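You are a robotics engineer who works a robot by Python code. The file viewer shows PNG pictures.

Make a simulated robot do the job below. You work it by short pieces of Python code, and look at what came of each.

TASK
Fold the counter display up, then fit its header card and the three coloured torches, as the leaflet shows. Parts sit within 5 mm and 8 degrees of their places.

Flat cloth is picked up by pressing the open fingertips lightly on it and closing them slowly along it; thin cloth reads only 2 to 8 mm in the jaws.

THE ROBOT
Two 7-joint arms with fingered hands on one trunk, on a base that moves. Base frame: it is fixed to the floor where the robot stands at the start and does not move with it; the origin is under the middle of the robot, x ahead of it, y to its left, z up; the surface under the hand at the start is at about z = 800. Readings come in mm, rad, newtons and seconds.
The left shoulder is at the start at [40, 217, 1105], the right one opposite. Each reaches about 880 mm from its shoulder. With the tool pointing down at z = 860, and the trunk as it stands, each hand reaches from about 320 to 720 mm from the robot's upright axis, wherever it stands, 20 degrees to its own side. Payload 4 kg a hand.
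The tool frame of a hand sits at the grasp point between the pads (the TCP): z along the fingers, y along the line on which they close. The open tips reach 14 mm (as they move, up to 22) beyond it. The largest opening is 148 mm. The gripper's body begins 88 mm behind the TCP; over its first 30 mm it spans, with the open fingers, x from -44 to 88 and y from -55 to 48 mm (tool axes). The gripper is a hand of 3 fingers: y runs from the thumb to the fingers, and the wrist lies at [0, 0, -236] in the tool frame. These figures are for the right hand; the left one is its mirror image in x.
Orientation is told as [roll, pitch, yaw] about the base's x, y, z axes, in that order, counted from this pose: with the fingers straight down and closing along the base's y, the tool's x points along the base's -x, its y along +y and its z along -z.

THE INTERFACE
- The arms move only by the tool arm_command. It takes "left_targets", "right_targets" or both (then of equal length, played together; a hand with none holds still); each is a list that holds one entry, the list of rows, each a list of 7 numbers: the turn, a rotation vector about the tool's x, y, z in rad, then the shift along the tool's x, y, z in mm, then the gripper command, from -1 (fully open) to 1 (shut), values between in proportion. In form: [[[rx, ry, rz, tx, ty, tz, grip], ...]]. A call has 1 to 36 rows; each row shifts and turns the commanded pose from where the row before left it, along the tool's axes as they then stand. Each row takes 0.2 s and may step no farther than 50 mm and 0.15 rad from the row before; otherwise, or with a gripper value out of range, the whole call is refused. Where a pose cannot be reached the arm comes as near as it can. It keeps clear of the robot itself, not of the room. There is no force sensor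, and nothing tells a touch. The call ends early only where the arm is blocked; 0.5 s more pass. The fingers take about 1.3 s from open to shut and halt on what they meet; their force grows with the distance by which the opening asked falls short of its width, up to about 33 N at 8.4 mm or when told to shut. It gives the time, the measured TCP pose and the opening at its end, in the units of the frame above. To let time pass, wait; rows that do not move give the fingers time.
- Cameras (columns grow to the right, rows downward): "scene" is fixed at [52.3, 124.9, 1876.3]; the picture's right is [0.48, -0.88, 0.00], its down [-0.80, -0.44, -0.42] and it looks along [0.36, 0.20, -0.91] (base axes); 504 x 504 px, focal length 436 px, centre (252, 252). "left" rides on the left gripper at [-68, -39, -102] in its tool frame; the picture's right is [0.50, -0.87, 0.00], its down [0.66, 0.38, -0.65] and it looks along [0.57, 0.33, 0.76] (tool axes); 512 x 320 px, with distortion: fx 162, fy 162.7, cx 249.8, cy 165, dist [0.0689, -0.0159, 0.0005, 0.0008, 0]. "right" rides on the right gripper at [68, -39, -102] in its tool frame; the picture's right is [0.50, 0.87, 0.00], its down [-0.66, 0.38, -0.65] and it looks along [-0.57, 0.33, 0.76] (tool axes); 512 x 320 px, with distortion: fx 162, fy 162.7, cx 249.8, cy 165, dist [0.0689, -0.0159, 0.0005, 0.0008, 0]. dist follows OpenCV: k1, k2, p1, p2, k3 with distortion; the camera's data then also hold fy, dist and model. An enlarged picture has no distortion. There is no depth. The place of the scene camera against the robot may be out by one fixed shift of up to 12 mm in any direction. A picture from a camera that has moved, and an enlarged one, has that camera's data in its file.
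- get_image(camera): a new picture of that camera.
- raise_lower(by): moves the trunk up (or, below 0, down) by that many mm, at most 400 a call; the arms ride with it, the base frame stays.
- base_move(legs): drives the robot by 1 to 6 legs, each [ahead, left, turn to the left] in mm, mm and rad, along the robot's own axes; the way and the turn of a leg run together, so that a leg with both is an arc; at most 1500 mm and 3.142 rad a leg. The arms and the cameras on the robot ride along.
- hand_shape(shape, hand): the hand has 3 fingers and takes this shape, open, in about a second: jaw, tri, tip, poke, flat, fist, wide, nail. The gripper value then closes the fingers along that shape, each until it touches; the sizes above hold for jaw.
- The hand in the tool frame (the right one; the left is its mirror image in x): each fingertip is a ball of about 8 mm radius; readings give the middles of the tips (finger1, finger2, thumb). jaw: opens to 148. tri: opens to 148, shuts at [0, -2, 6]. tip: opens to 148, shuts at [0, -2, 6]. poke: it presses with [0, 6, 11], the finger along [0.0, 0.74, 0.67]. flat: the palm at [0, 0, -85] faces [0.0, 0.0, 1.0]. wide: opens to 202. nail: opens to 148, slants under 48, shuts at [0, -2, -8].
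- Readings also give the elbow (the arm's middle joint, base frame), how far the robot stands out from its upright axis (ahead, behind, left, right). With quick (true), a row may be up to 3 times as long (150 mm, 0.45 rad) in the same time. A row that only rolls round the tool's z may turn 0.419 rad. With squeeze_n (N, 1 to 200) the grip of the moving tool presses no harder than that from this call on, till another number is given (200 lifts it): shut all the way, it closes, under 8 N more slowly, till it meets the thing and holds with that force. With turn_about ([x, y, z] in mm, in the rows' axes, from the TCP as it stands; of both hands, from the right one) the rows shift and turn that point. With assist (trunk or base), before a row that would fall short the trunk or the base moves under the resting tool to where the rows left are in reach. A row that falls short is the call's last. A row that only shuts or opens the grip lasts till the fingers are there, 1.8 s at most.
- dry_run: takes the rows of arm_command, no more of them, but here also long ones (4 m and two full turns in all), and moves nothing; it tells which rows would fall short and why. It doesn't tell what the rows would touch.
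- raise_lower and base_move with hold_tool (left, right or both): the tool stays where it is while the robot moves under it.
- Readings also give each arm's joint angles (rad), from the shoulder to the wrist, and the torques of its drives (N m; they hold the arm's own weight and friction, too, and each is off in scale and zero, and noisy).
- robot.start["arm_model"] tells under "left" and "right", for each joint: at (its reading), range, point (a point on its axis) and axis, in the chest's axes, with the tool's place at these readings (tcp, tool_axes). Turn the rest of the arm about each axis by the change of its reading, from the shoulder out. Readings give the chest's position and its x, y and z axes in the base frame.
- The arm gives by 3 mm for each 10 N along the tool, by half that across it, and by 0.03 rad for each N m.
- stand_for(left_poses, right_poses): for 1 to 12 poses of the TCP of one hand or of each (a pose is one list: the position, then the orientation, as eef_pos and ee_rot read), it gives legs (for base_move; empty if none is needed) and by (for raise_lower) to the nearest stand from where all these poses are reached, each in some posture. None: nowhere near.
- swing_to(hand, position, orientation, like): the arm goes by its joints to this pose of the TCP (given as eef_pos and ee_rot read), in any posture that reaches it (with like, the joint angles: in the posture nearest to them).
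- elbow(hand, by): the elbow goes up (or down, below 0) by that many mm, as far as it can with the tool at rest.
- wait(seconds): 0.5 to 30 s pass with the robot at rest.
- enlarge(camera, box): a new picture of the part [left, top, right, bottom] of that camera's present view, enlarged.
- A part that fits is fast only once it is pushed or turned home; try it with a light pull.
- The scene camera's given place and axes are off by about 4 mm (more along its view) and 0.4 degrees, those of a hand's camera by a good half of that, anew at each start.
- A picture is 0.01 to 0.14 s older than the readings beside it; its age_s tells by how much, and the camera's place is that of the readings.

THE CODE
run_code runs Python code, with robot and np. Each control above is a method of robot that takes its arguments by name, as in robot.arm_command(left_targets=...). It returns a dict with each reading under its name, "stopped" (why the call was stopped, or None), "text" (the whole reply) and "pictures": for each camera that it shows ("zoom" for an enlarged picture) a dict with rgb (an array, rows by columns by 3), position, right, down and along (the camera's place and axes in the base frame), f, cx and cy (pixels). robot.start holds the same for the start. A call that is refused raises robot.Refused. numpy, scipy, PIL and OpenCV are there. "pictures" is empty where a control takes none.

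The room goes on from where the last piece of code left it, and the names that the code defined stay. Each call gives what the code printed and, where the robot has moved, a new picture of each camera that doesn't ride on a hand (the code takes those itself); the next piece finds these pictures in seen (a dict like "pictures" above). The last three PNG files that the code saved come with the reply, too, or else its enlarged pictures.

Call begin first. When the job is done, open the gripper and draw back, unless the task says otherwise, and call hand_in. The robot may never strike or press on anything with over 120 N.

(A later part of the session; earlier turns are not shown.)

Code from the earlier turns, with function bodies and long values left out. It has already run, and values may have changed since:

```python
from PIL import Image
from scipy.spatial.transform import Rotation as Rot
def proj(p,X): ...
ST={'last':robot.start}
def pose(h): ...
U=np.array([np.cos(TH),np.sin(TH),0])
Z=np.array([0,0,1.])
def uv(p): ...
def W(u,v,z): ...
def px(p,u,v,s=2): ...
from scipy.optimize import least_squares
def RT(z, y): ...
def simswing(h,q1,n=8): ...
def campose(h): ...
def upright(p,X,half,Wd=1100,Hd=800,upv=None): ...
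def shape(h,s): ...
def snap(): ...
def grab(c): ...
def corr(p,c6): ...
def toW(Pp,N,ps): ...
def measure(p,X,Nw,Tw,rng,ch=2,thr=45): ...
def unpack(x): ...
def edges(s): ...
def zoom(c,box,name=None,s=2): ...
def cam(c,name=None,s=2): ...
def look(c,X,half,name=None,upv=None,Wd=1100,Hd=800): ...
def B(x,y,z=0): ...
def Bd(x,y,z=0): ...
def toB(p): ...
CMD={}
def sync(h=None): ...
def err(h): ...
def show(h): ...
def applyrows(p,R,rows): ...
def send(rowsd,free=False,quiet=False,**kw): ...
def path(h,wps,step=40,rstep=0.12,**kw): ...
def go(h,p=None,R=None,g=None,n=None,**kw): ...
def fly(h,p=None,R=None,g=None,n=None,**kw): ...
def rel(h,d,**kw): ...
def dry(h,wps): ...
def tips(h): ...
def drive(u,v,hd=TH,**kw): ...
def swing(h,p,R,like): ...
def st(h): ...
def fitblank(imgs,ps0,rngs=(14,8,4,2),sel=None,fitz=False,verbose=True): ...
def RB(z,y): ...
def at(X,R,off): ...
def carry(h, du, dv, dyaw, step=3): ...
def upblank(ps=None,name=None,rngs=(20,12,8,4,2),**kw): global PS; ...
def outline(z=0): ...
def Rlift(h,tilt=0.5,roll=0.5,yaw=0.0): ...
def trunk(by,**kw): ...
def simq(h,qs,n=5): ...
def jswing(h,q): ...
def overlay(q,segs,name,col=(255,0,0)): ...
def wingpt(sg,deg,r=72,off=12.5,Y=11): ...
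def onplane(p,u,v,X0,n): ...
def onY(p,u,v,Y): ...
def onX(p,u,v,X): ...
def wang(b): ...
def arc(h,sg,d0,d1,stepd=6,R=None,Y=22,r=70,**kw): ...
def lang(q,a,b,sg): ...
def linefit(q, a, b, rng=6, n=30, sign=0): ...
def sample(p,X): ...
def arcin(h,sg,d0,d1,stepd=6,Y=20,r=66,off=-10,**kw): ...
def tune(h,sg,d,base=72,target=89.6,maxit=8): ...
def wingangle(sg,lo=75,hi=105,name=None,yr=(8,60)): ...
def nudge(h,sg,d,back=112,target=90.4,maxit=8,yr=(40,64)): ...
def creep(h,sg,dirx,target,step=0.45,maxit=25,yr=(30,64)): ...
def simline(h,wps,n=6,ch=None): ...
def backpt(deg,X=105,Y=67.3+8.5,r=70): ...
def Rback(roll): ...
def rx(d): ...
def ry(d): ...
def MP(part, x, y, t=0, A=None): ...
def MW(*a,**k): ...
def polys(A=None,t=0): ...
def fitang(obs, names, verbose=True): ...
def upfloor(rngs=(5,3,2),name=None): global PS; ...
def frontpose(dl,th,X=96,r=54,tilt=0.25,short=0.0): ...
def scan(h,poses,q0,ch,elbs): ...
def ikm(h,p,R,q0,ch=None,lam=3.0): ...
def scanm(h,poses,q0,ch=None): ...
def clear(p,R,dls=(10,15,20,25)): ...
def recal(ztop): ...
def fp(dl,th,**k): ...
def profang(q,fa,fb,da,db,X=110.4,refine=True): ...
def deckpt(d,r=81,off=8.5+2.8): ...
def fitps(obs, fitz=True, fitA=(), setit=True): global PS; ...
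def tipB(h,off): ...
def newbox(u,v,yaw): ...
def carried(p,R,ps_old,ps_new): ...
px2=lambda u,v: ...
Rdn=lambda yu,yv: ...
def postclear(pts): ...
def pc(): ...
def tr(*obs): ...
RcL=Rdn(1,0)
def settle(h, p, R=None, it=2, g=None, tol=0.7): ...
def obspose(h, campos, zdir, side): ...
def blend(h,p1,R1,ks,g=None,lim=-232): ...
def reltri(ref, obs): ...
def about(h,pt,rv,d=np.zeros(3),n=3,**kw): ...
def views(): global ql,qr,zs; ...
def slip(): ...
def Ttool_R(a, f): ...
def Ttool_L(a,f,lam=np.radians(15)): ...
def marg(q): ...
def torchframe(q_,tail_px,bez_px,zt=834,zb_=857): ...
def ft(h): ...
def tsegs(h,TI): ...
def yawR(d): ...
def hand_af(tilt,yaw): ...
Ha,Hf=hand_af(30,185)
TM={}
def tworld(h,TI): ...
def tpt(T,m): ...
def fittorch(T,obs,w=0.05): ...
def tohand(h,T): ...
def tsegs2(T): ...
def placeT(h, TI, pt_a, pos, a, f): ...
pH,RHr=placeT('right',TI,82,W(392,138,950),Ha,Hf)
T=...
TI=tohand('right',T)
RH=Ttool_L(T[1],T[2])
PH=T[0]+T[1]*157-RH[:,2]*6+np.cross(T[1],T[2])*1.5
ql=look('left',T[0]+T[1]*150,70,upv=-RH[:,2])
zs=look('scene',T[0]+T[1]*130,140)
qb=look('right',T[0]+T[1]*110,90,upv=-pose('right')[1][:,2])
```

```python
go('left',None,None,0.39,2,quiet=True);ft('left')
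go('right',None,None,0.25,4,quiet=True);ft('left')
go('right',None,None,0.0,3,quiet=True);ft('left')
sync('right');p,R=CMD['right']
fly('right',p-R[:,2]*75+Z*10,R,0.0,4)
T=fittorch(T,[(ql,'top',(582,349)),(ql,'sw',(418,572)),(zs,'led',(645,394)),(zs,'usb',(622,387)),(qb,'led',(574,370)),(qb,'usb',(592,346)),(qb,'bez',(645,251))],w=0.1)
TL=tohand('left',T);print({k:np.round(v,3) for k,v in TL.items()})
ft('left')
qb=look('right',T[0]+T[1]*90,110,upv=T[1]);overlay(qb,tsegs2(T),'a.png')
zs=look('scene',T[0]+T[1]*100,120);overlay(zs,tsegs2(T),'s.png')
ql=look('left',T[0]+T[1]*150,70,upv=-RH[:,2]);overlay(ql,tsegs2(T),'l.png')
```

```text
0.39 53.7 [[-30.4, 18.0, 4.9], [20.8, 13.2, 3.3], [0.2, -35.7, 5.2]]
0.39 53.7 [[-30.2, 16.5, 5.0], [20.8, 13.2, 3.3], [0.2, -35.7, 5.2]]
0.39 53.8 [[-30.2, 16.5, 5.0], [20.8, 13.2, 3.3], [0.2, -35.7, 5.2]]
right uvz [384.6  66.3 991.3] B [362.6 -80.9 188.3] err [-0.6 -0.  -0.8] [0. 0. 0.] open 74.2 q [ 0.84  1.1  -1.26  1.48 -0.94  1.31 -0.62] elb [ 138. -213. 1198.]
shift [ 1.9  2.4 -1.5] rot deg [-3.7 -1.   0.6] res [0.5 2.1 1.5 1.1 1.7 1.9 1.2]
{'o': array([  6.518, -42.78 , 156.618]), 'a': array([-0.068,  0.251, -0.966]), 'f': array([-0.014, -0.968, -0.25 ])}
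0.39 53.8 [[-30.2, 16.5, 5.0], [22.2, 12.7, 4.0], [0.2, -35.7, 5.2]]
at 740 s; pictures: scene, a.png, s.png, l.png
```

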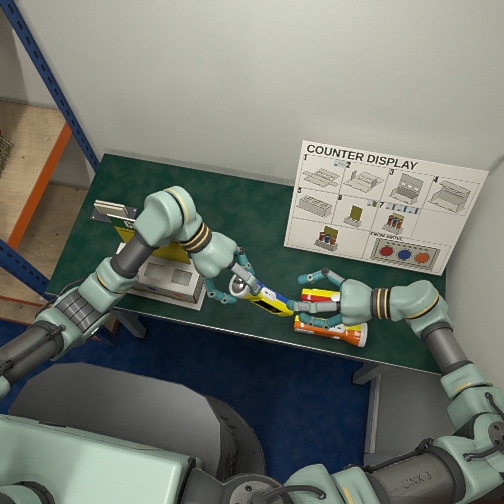

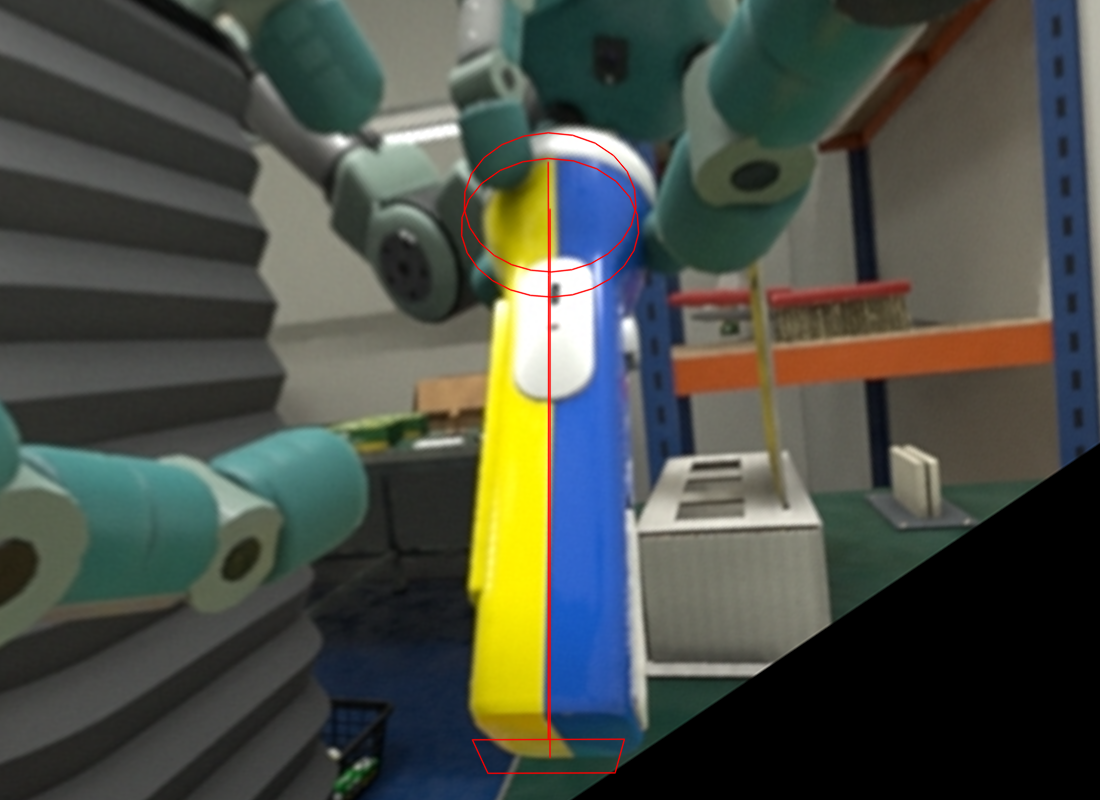

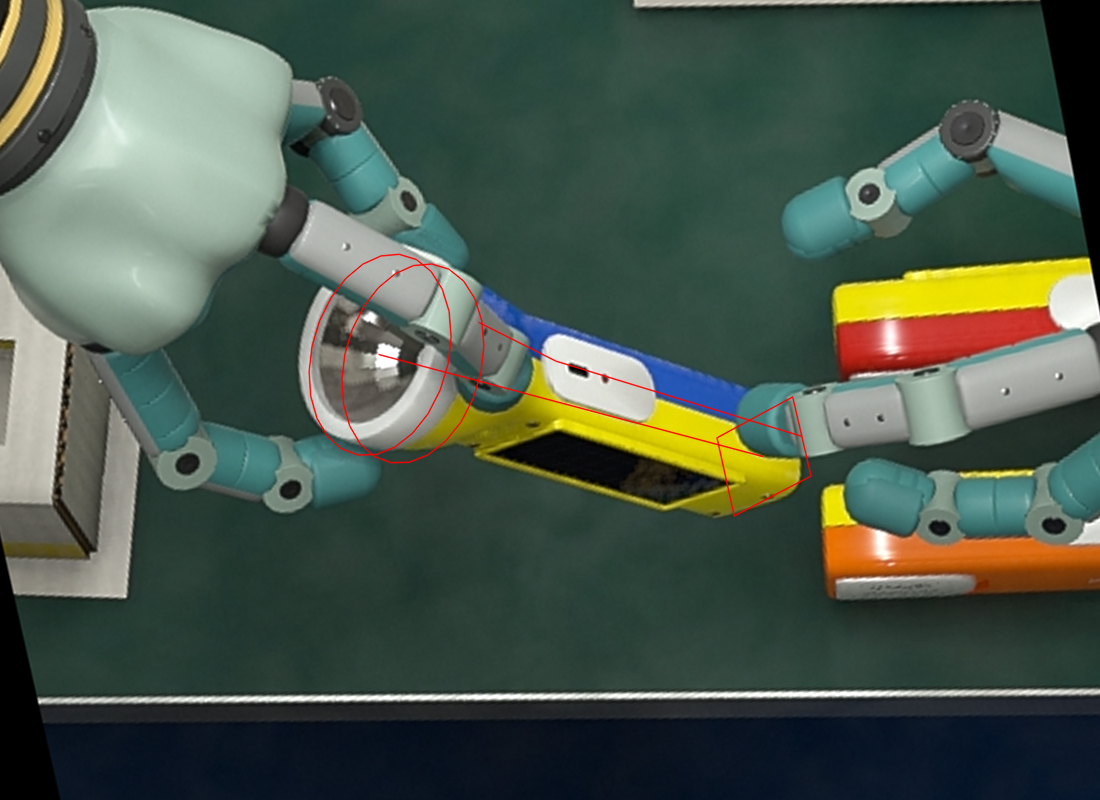

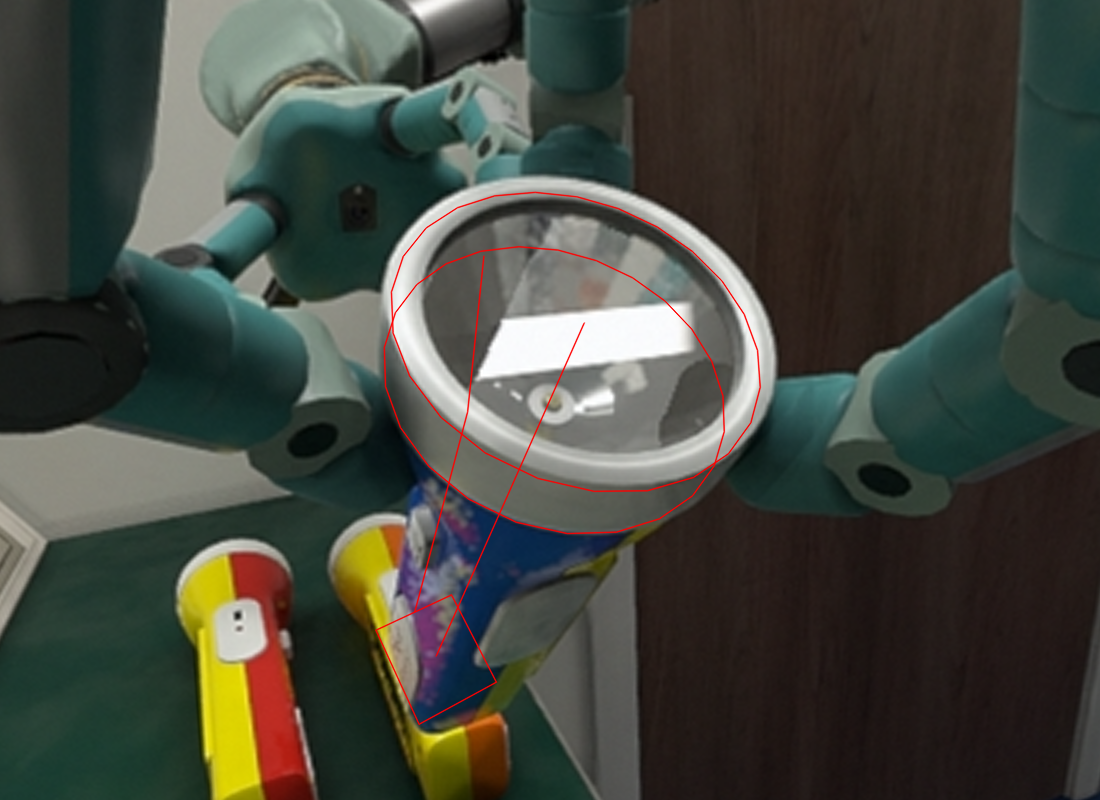

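```python
T=fittorch(T,[(ql,'top',(579,320)),(ql,'sw',(418,530)),(zs,'led',(605,378)),(zs,'usb',(579,369)),(qb,'led',(554,327)),(qb,'usb',(555,293)),(qb,'bez',(559,160)),(qb,'tail',(547,712))],w=0.1)
TL=tohand('left',T);print({k:np.round(v,3) for k,v in TL.items()})
PU=W(385,205,1065)
wpL=[placeT('left',TL,157,PU,Z,yawR(y_)@(-U)) for y_ in (185,270,357.5)]
simline('left',wpL+[placeT('left',TL,0,B(0,-75,90),Z,Bd(0,-1,0)),placeT('left',TL,0,B(0,-54.6,0),Z,Bd(0,-1,0))])
for p_,R_ in wpL:
    go('left',p_,R_,None,None,step=25,rstep=0.11);ft('left')
print(pc())
```

```text
shift [ 0.4 -0.4  1.8] rot deg [-1.9  0.4  0.3] res [0.5 2.3 2.5 2.2 1.7 1.4 2.  2.4]
{'o': array([ 10.39 , -41.279, 155.618]), 'a': array([-0.094,  0.237, -0.967]), 'f': array([-0.028, -0.972, -0.235])}
[ 1.32 -0.17 -1.25  1.22  2.44 -2.52 -0.7 ] res 0.0 elb [ 340.  437. 1243.]
[ 1.32  0.07 -1.3   1.58  2.07 -1.94  0.5 ] res 0.0 elb [ 349.  522. 1237.]
[ 1.53  0.05 -1.59  1.81  1.83 -1.8   2.28] res 0.0 elb [ 358.  514. 1304.]
[ 1.43  0.68 -1.53  2.13  1.78 -1.75  1.94] res 0.0 elb [ 293.  731. 1280.]
[ 1.22  0.64 -1.53  1.98  1.53 -1.63  1.79] res 0.0 elb [ 284.  721. 1215.]
left uvz [ 383.8  199.  1069.2] B [230.1 -87.4 266.2] err [ 1.7 -0.9 -0. ] [ 0.002 -0.007  0.001] open 53.7 q [ 1.36 -0.16 -1.3   1.23  2.43 -2.45 -0.74] elb [ 341.  443. 1255.]
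0.39 53.7 [[-30.2, 16.5, 5.0], [22.2, 12.7, 4.0], [0.2, -35.7, 5.2]]
left uvz [ 390.2  201.8 1068. ] B [227.  -81.1 265. ] err [ 0.4  0.1 -1.2] [-0.    -0.006  0.003] open 53.4 q [ 1.4   0.08 -1.4   1.59  2.08 -1.81  0.47] elb [ 350.  532. 1260.]
0.39 53.4 [[-30.2, 16.5, 5.0], [22.2, 12.7, 4.0], [0.2, -35.7, 5.2]]
left uvz [ 389.7  209.5 1068. ] B [219.4 -82.  265. ] err [ 1.2 -0.1 -1.2] [ 0.    -0.004 -0.001] open 53.4 q [ 1.64  0.03 -1.7   1.82  1.84 -1.65  2.26] elb [ 356.  512. 1340.]
0.39 53.4 [[-30.2, 16.5, 5.0], [22.2, 12.7, 4.0], [0.2, -35.7, 5.2]]
264
at 749 s; pictures: scene
```

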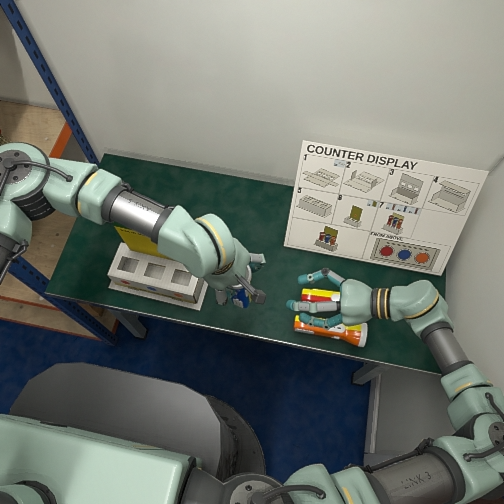

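```python
go('left',*placeT('left',TL,0,B(110,-60,105),Z,Bd(0,-1,0)),None,6)
drive(-85,305)
po,Ro=obspose('right',B(270,-75,160),Bd(-0.72,0.22,-0.66),Bd(0.2,1,0))
print(np.round(toB(po)));simline('right',[(po,Ro)])
go('left',*placeT('left',TL,0,B(0,-68,92),Z,Bd(0,-1,0)),None,8);print(pc());ft('left')
```

```text
left uvz [ 421.  323. 1069.] B [104.6 -55.6 266. ] err [ 1.2  0.5 -0.2] [-0.003 -0.005 -0.002] open 53.4 q [ 1.61  0.35 -1.7   1.98  1.8  -1.62  2.09] elb [ 346.  627. 1332.]
base [-84.111 302.97    0.   ] 0.295 None [515.0, 276.0, 371.0, 598.0]
[ 177. -128.   89.]
[ 0.74  0.78 -1.37  1.92 -2.29  0.64  0.12] res 0.0 elb [ 152. -149. 1114.]
left uvz [ 414.9  435.2 1057. ] B [ -7.1 -66.5 254. ] err [-1.7  2.5  0.8] [-0.002 -0.005 -0.002] open 53.2 q [ 1.56  0.66 -1.67  1.99  1.77 -1.57  1.77] elb [ 261.  723. 1314.]
120
0.39 53.2 [[-30.2, 16.5, 5.0], [22.2, 12.7, 4.0], [0.5, -35.5, 5.3]]
at 754 s; pictures: scene
```

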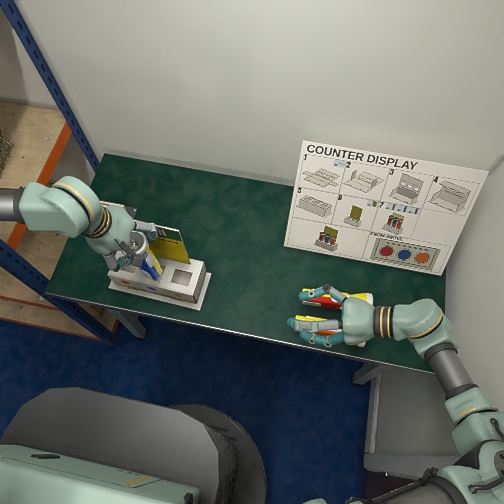

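```python
sync('right')
fly('right',po+Z*45+Bd(40,0,0),Ro,0.8,None)
fly('right',po,Ro,0.8,3)
T=tworld('left',TL)
qr=look('right',B(0,-60,130),120);overlay(qr,tsegs2(T)+polys(None,-2.8),'r.png')
zs=look('scene',B(0,-55,110),110);overlay(zs,tsegs2(T)+polys(None,-2.8),'s.png')
```

```text
right uvz [344.5 213.7 936.3] B [ 217.1 -127.3  133.3] err [ 1.1 -0.1 -0.6] [-0.004  0.002  0.002] open 15.7 q [ 0.89  0.93 -1.47  2.03 -2.16  0.59  0.13] elb [ 146. -187. 1173.]
right uvz [347.1 252.6 890.8] B [ 178.1 -126.4   87.8] err [ 1.9 -1.2 -1.1] [-0.004  0.003  0.   ] open 15.0 q [ 0.81  0.79 -1.47  1.91 -2.29  0.57  0.19] elb [ 160. -149. 1131.]
at 759 s; pictures: scene, r.png, s.png
```

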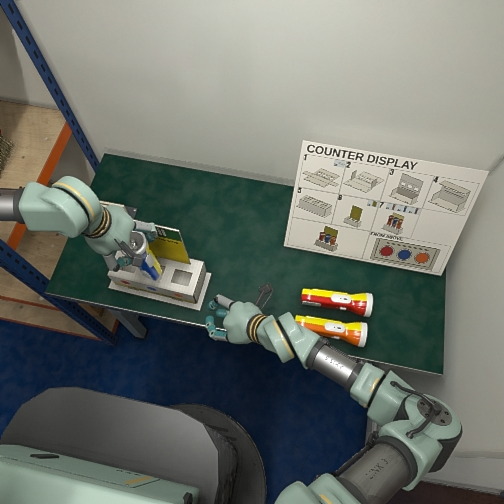

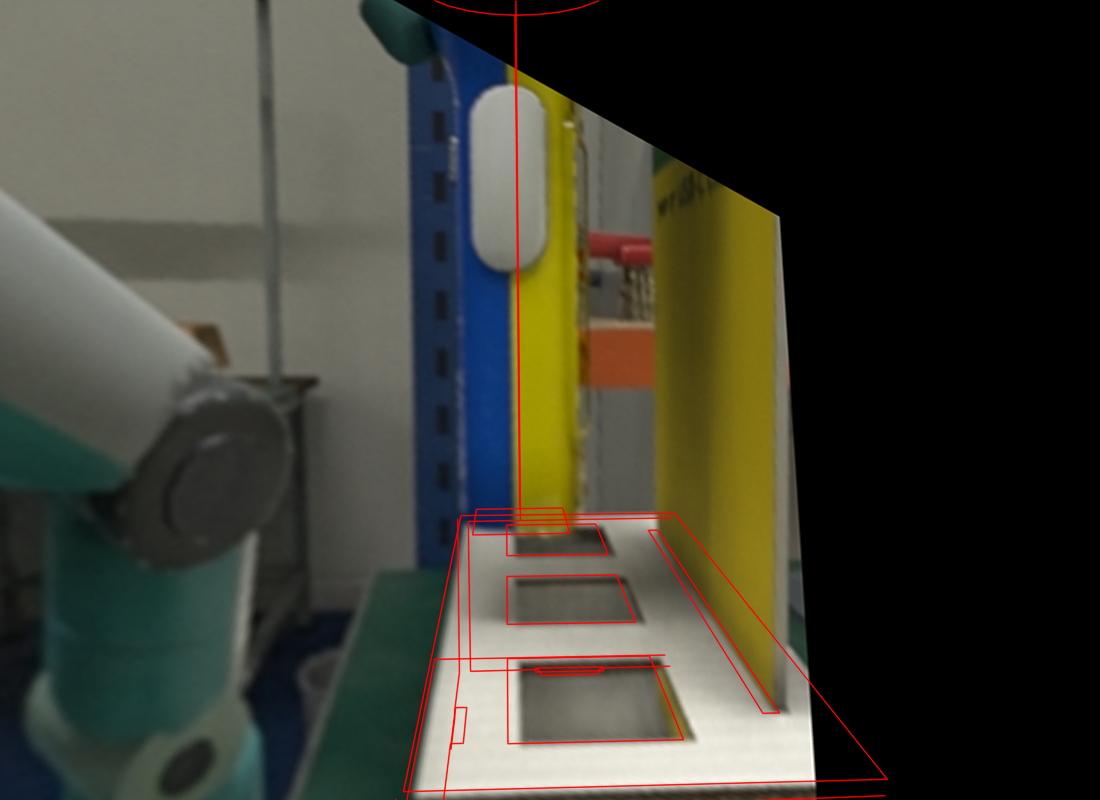

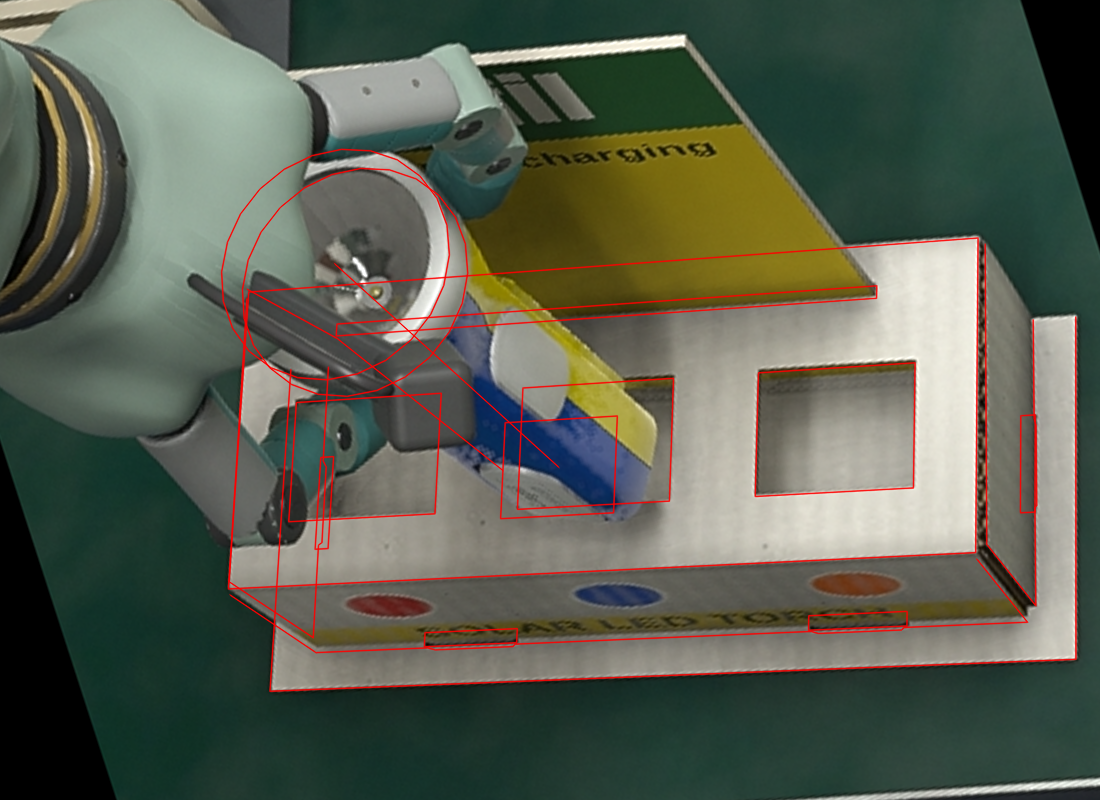

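```python
def fixcam(q_,obs,wp=0.3):
    def mk(d):
        Q=Rot.from_rotvec(d[3:]/300).as_matrix();n_=dict(q_);n_['position']=q_['position']+d[:3]
        for k_ in('right','down','along'): n_[k_]=Q@q_[k_]
        return n_
    def res(d):
        n_=mk(d);return np.r_[np.concatenate([proj(n_,X_)[0]-px_ for X_,px_ in obs]),d[:3]*wp*3,d[3:]*0.15]
    s_=least_squares(res,np.zeros(6));print('cam shift',np.round(s_.x[:3],1),'deg',np.round(np.degrees(s_.x[3:]/300),2),'rms',round(float(np.sqrt(np.mean(s_.fun[:-6]**2))),1))
    return mk(s_.x)
def HC(i,sx,sy): return MW('deck',70.2*i+22.6*sx,122.1-18.2*sy,-2.8)   # sy=+1 back edge
obsR=[(HC(1,1,-1),(523,741)),(HC(1,1,1),(694,740)),(HC(1,-1,-1),(519,661)),(HC(1,-1,1),(660,660)),(HC(0,1,-1),(515,622)),(HC(0,1,1),(644,622)),(HC(0,-1,-1),(514,579)),(HC(0,-1,1),(623,578)),(MW('deck',81.5,80.3,-2.8),(789,712))]
qr2=fixcam(qr,obsR)
TM.update(tailR=np.array([0,0,-16.5]),ovTR=np.array([73.7,0,-20.3]),ovHR=np.array([122.8,0,-20.3]),bezR=np.array([158,0,-28.]))
T=fittorch(T,[(qr2,'tailR',(513,535)),(qr2,'ovTR',(511,272)),(qr2,'ovHR',(508,84)),(qr2,'sw',(452,160)),(zs,'tailR',(651,468)),(zs,'ovTR',(567,399)),(zs,'ovHR',(493,316)),(zs,'bezR',(468,288))],w=0.03)
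print(np.round(toB(T[0]),1),np.round(toB(T[0]+T[1]*171),1),np.round(toB(T[0]+T[2]*100)-toB(T[0]),1))
overlay(qr2,tsegs2(T)+polys(None,-2.8),'r.png');overlay(zs,tsegs2(T),'s.png')
```

```text
cam shift [-2.6 -2.6 -0.4] deg [ 0.35 -0.09 -0.03] rms 1.6
shift [-0.5 -7.   1.9] rot deg [-3.1 -0.6 -5.8] res [0.7 1.5 1.6 0.3 1.6 1.6 4.  0.5]
[  9.  -71.8  94.6] [ -0.6 -71.6 265.4] [-10.4 -99.5  -0.5]
at 759 s; pictures: r.png, s.png
```

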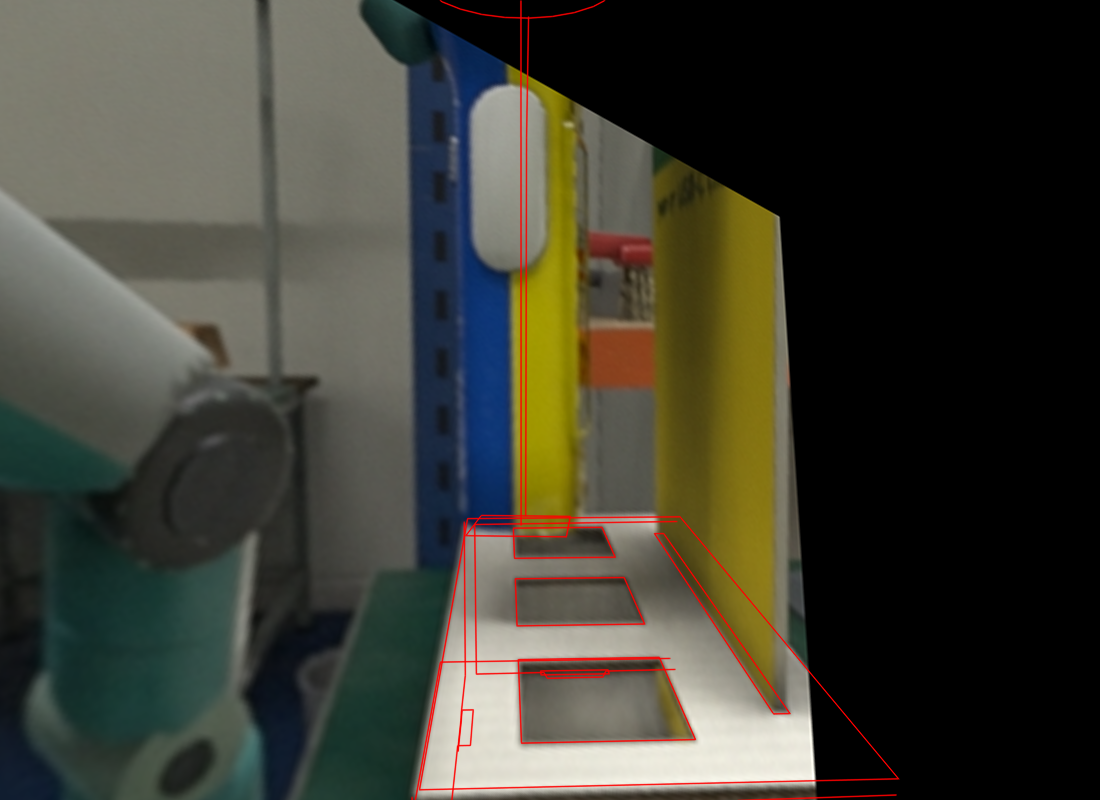

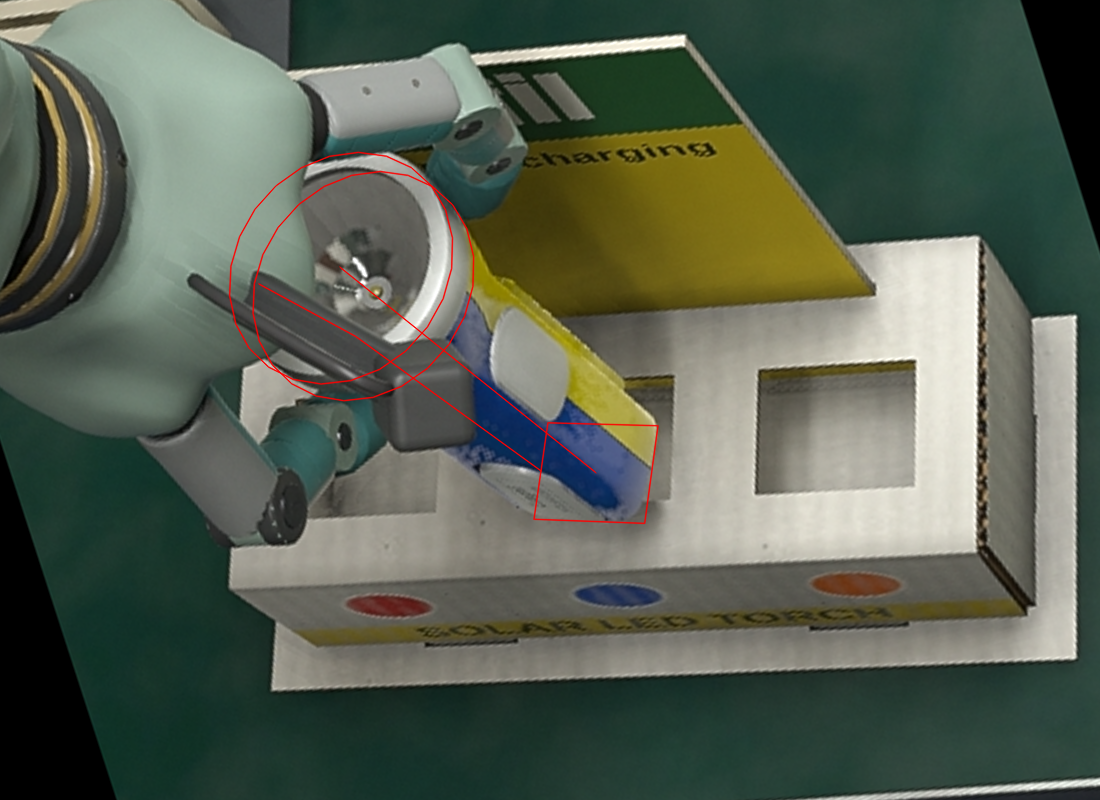

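```python
TM.update(ovTR=np.array([72,0,-22.5]),ovHR=np.array([123,0,-23]))
T=fittorch(T,[(qr2,'tailR',(513,535)),(qr2,'ovTR',(511,272)),(qr2,'ovHR',(508,84)),(qr2,'sw',(452,160)),(zs,'tailR',(651,468)),(zs,'ovTR',(567,399)),(zs,'bezR',(468,288)),(zs,'top',(342,252))],w=0.03)
def rep(T): print('tail',np.round(toB(T[0]),1),'top',np.round(toB(T[0]+T[1]*171),1),'yaw',round(float(np.degrees(np.arctan2(T[2]@Bd(1,0,0),-T[2]@Bd(0,1,0)))),1))
rep(T)
TL=tohand('left',T);print({k:np.round(v,3) for k,v in TL.items()})
HY=toB(HC(0,0,0))[1];print(HY)
def totorch(i,z,dx=0,dy=0,lean=1.0,n=4,st_=True):
    a_=Z*np.cos(np.radians(lean))-Bd(0,1,0)*np.sin(np.radians(lean));f_=np.cross(Bd(1,0,0),a_);f_=f_*np.sign(f_@Bd(0,-1,0))
    p_,R_=placeT('left',TL,0,B(70.2*i+dx,HY+dy,z),a_,f_)
    pm,Rm=pose('left');pc_,Rc=CMD['left']
    go('left',p_+(pc_-pm),R_@Rm.T@Rc,None,n,quiet=True)
    if st_: settle('left',p_,R_,it=1,tol=1.2)
    return p_,R_
totorch(0,78)
T=tworld('left',TL);rep(T)
qr=look('right',B(0,-55,130),120);zs=look('scene',B(0,-55,110),110)
qr2=fixcam(qr,[(X_,proj(qr,X_)[0]+(np.array(px_)-proj(qr2,X_)[0])*0+ (proj({**qr,**{'position':qr2['position']}},X_)[0]*0)) for X_,px_ in obsR]) if False else qr
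overlay(qr,tsegs2(T),'r.png');overlay(zs,tsegs2(T),'s.png')
```

```text
shift [1.2 0.6 0.3] rot deg [ 0.4 -0.  -4.6] res [0.5 0.2 1.6 1.9 2.1 1.9 0.3 2. ]
tail [  8.2 -70.6  94.9] top [ -0.3 -70.1 265.7] yaw -10.6
{'o': array([ -0.575, -42.285, 154.061]), 'a': array([-0.046,  0.244, -0.969]), 'f': array([ 0.153, -0.957, -0.248])}
-54.96075790798581
settled [ 0.2 -0.2 -0.3] [ 0.    -0.001 -0.002]
tail [  0.2 -54.6  77.7] top [  0.2 -57.8 248.6] yaw -0.1
at 761 s; pictures: scene, r.png, s.png
```

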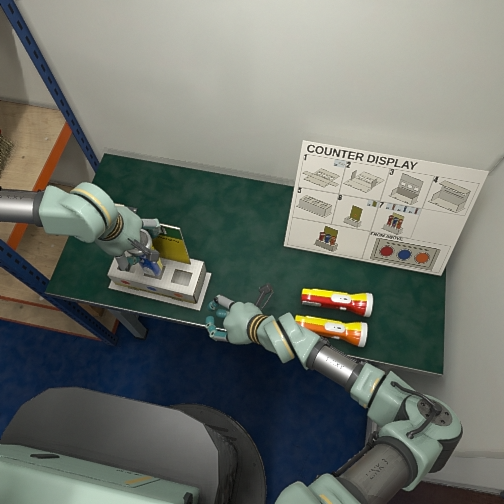

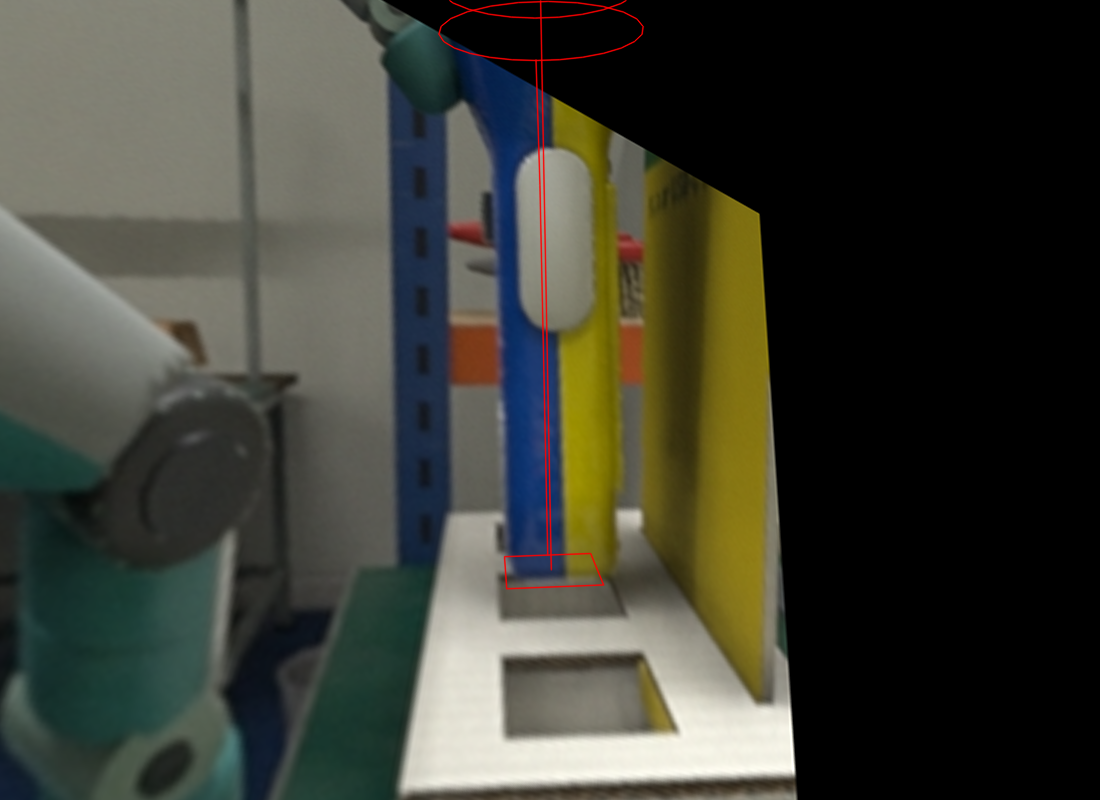

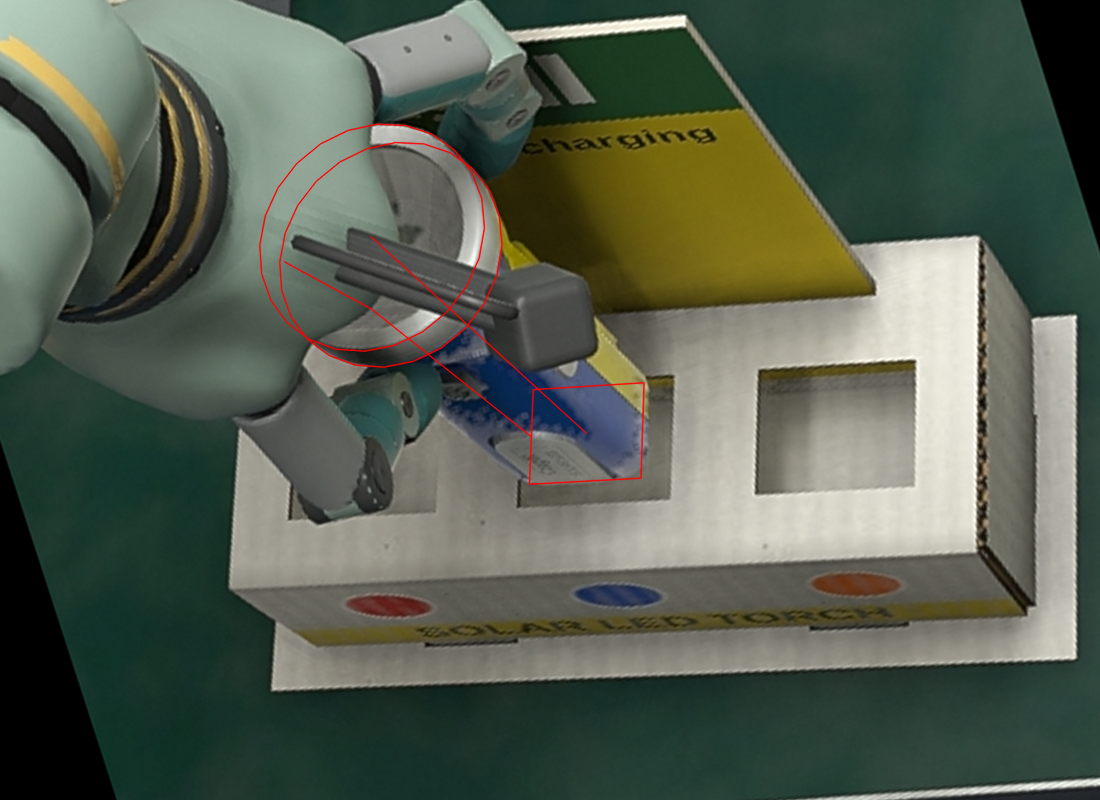

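```python
totorch(0,76,dy=-0.8,lean=2.5,n=3)
totorch(0,58,dy=-0.8,lean=2.5,n=5,st_=False);st('left')
T=tworld('left',TL);rep(T)
def tviews(i,zc=90):
    global qr,zs
    qr=look('right',B(70.2*i,-55,zc),60,Wd=800,Hd=800);zs=look('scene',B(70.2*i,-50,110),110,Wd=900,Hd=800)
    Image.fromarray(np.hstack([qr['rgb'],zs['rgb']])).save('v.png')
tviews(0)
```

```text
settled [-0.5 -0.7 -0.9] [-0.001 -0.004  0.001]
left err [-0.016 -0.419  7.049] [-0.004 -0.007 -0.004] tipz [228.3, 224.0, 211.5] [[-30.1, 17.8, 4.6], [21.8, 14.7, 5.0], [1.1, -34.7, 4.4]] [10.52, 1.06, 1.16, -0.25, 0.2, -0.24, -0.04]
tail [  1.4 -54.6  66.4] top [  0.7 -62.7 237.2] yaw 0.0
at 764 s; pictures: scene, v.png
```

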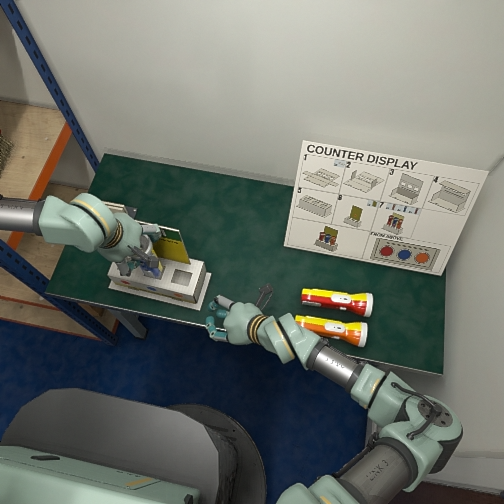

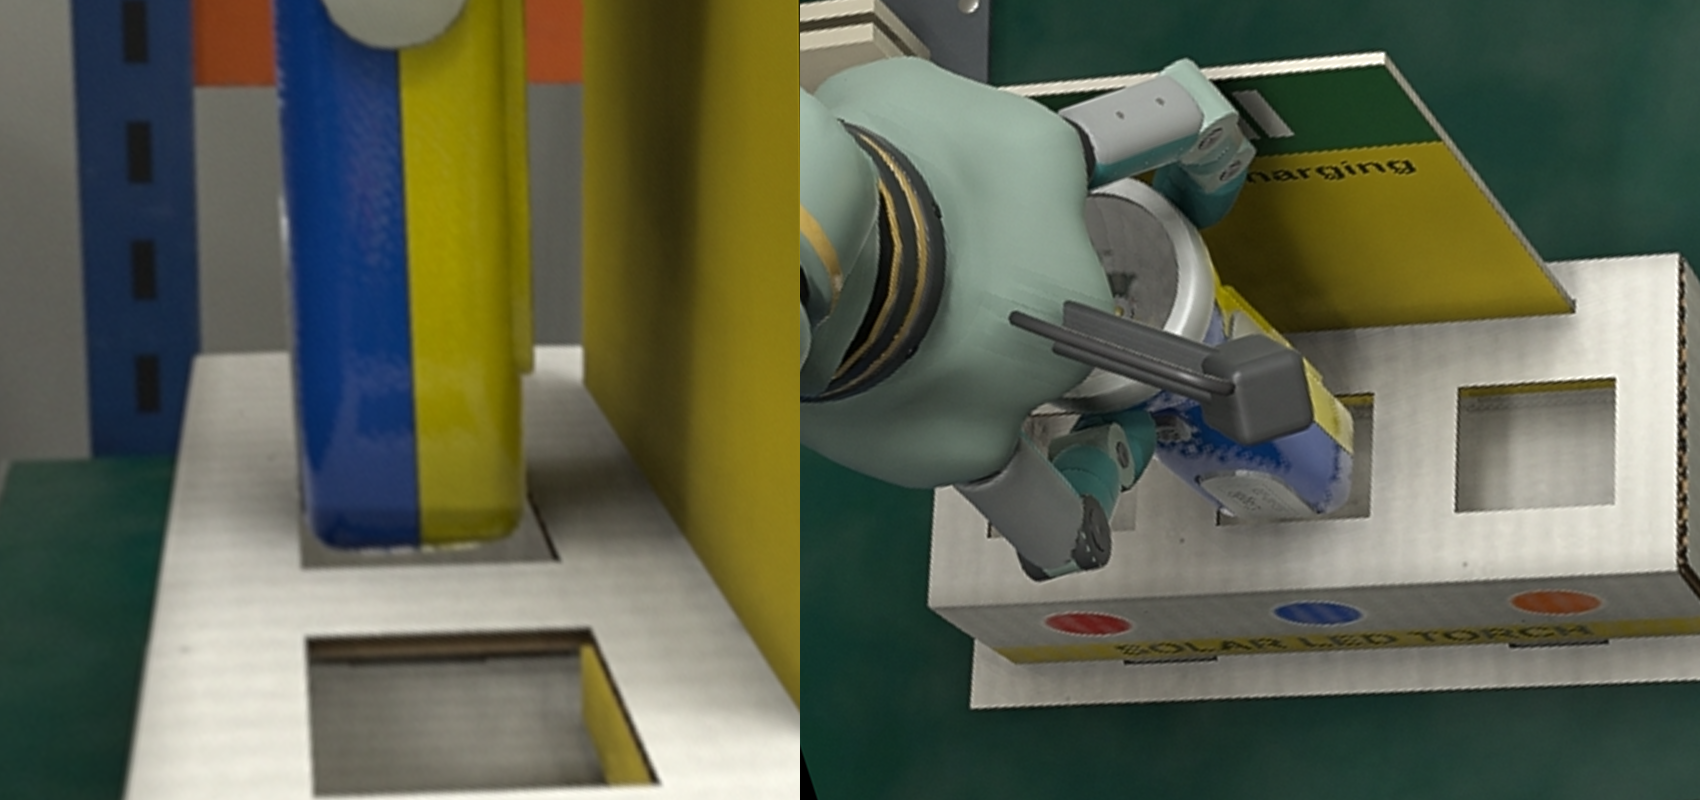

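```python
go('left',CMD['left'][0]+Z*12,None,None,3,quiet=True)
go('left',CMD['left'][0]+Bd(0,2.3,0),None,None,2,quiet=True)
st('left');rep(tworld('left',TL))
tviews(0,75)
```

```text
left err [-0.427  0.054  0.449] [ 0.005 -0.003 -0.004] tipz [232.5, 228.9, 216.2] [[-29.8, 16.3, 5.0], [21.1, 13.4, 5.3], [0.1, -34.9, 5.3]] [16.98, 0.1, 5.89, 0.63, -0.28, 0.03, -0.08]
tail [ -0.4 -53.4  71.7] top [  0.4 -60.7 242.5] yaw -0.0
at 766 s; pictures: scene, v.png
```

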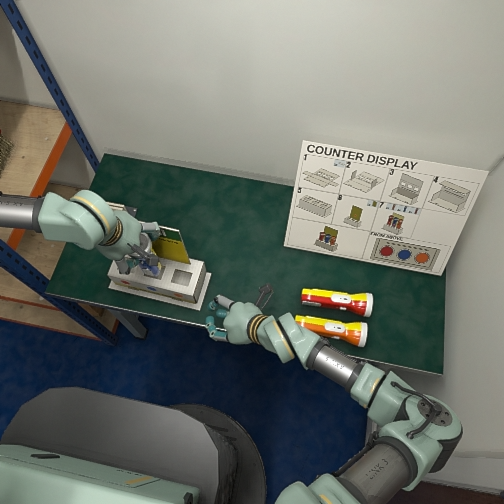

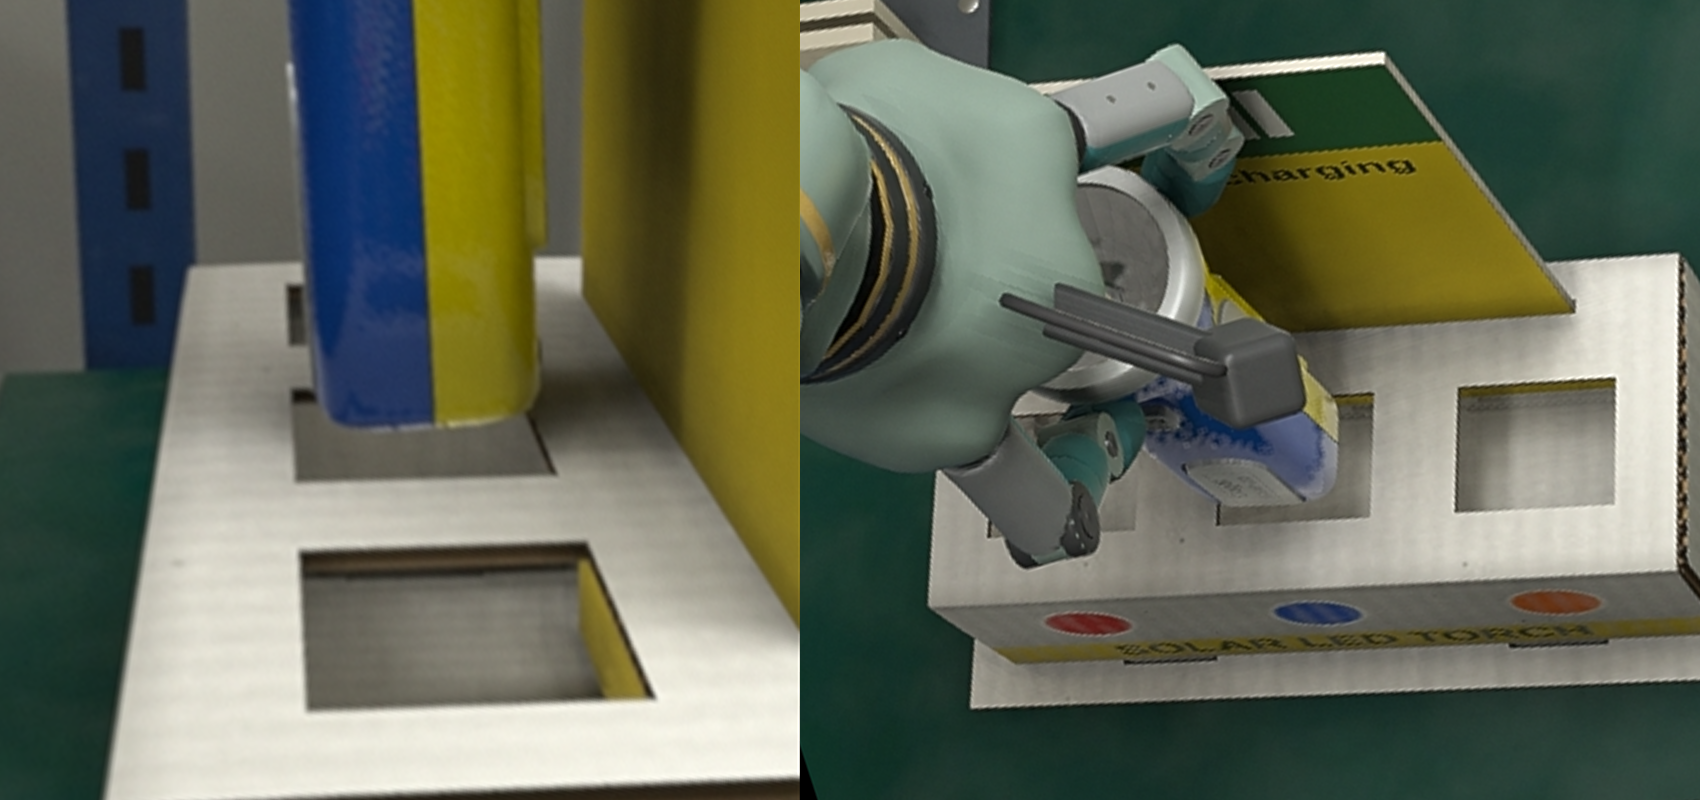

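```python
def descend(h,dz,step=3,lim=2.2,d=np.zeros(3),verbose=False):
    e0=err(h)[0][2];n_=int(np.ceil(dz/step));t0_=np.array(ST['last'][h+'_joint torques'])
    for k_ in range(n_):
        go(h,CMD[h][0]-Z*dz/n_+d/n_,None,None,2,quiet=True);e=err(h)[0];dt=np.array(ST['last'][h+'_joint torques'])-t0_
        if verbose: print(np.round(e,1),np.round(dt[:4],1))
        if e[2]-e0>lim: print('resistance',k_,np.round(e,1),np.round(dt,1));return False
    return True
go('left',CMD['left'][0]+Bd(1.7,-0.6,0),None,None,2,quiet=True)
ok=descend('left',15,verbose=True);rep(tworld('left',TL))
tviews(0,75)
```

```text
[-0.5  0.5  0.5] [-0.   0.2  0.4 -0.9]
[-0.8  0.9  2. ] [-1.3 -0.  -0.6 -0.5]
resistance 1 [-0.8  0.9  2. ] [-1.3 -0.  -0.6 -0.5  0.   0.1 -0.1]
tail [  0.7 -54.7  67.3] top [  1.2 -61.8 238.1] yaw 0.0
at 768 s; pictures: scene, v.png
```

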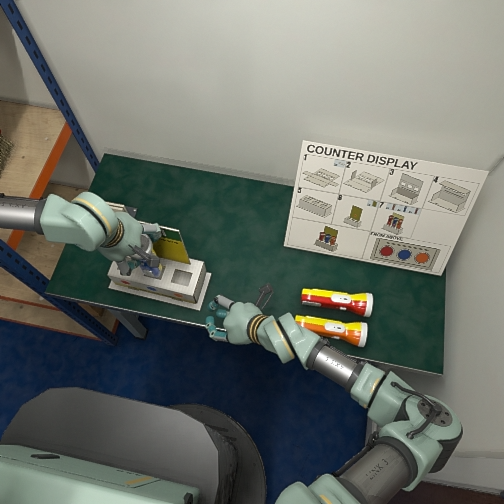

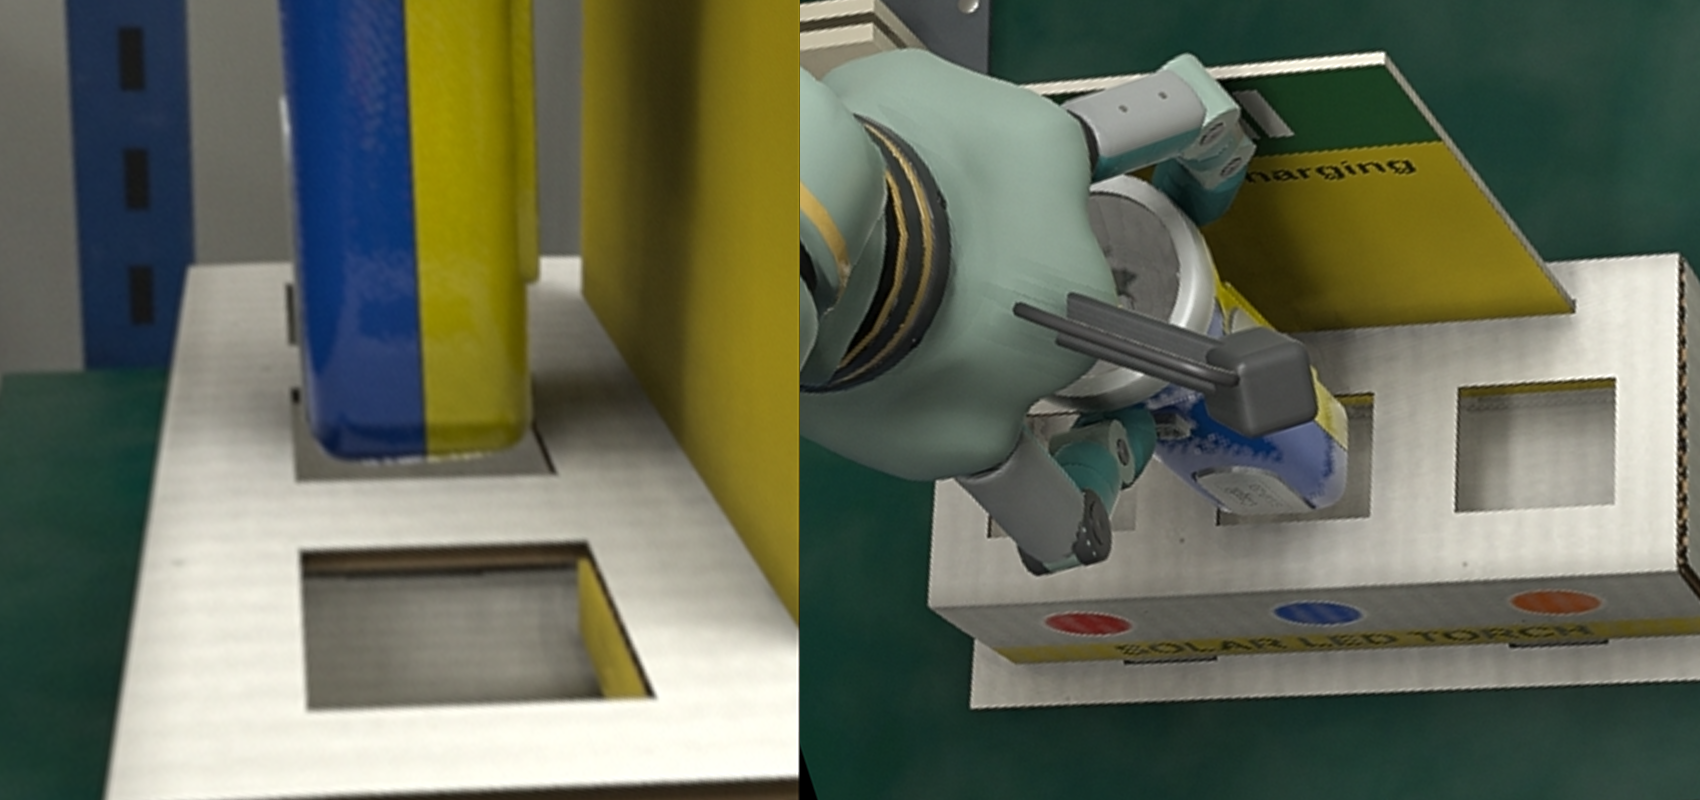

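```python
go('left',CMD['left'][0]+Z*4,None,None,2,quiet=True)
go('left',CMD['left'][0]+Bd(3.0,0.6,0),None,None,2,quiet=True);rep(tworld('left',TL))
ok=descend('left',15,verbose=True);rep(tworld('left',TL))
tviews(0,75)
```

```text
tail [  3.9 -53.3  69.7] top [  4.6 -60.9 240.5] yaw 0.2
[-1.1  1.1  0.5] [-1.1  0.5 -0.4  0.2]
[-0.4 -0.3  1.9] [-3.5  0.4 -1.6  0.2]
[-0.7 -0.2  6.1] [-5.5  0.2 -3.  -0.5]
resistance 2 [-0.7 -0.2  6.1] [-5.5  0.2 -3.  -0.5  0.1  0.2  0. ]
tail [  5.  -53.5  66.4] top [  5.3 -61.  237.3] yaw 0.1
at 772 s; pictures: scene, v.png
```

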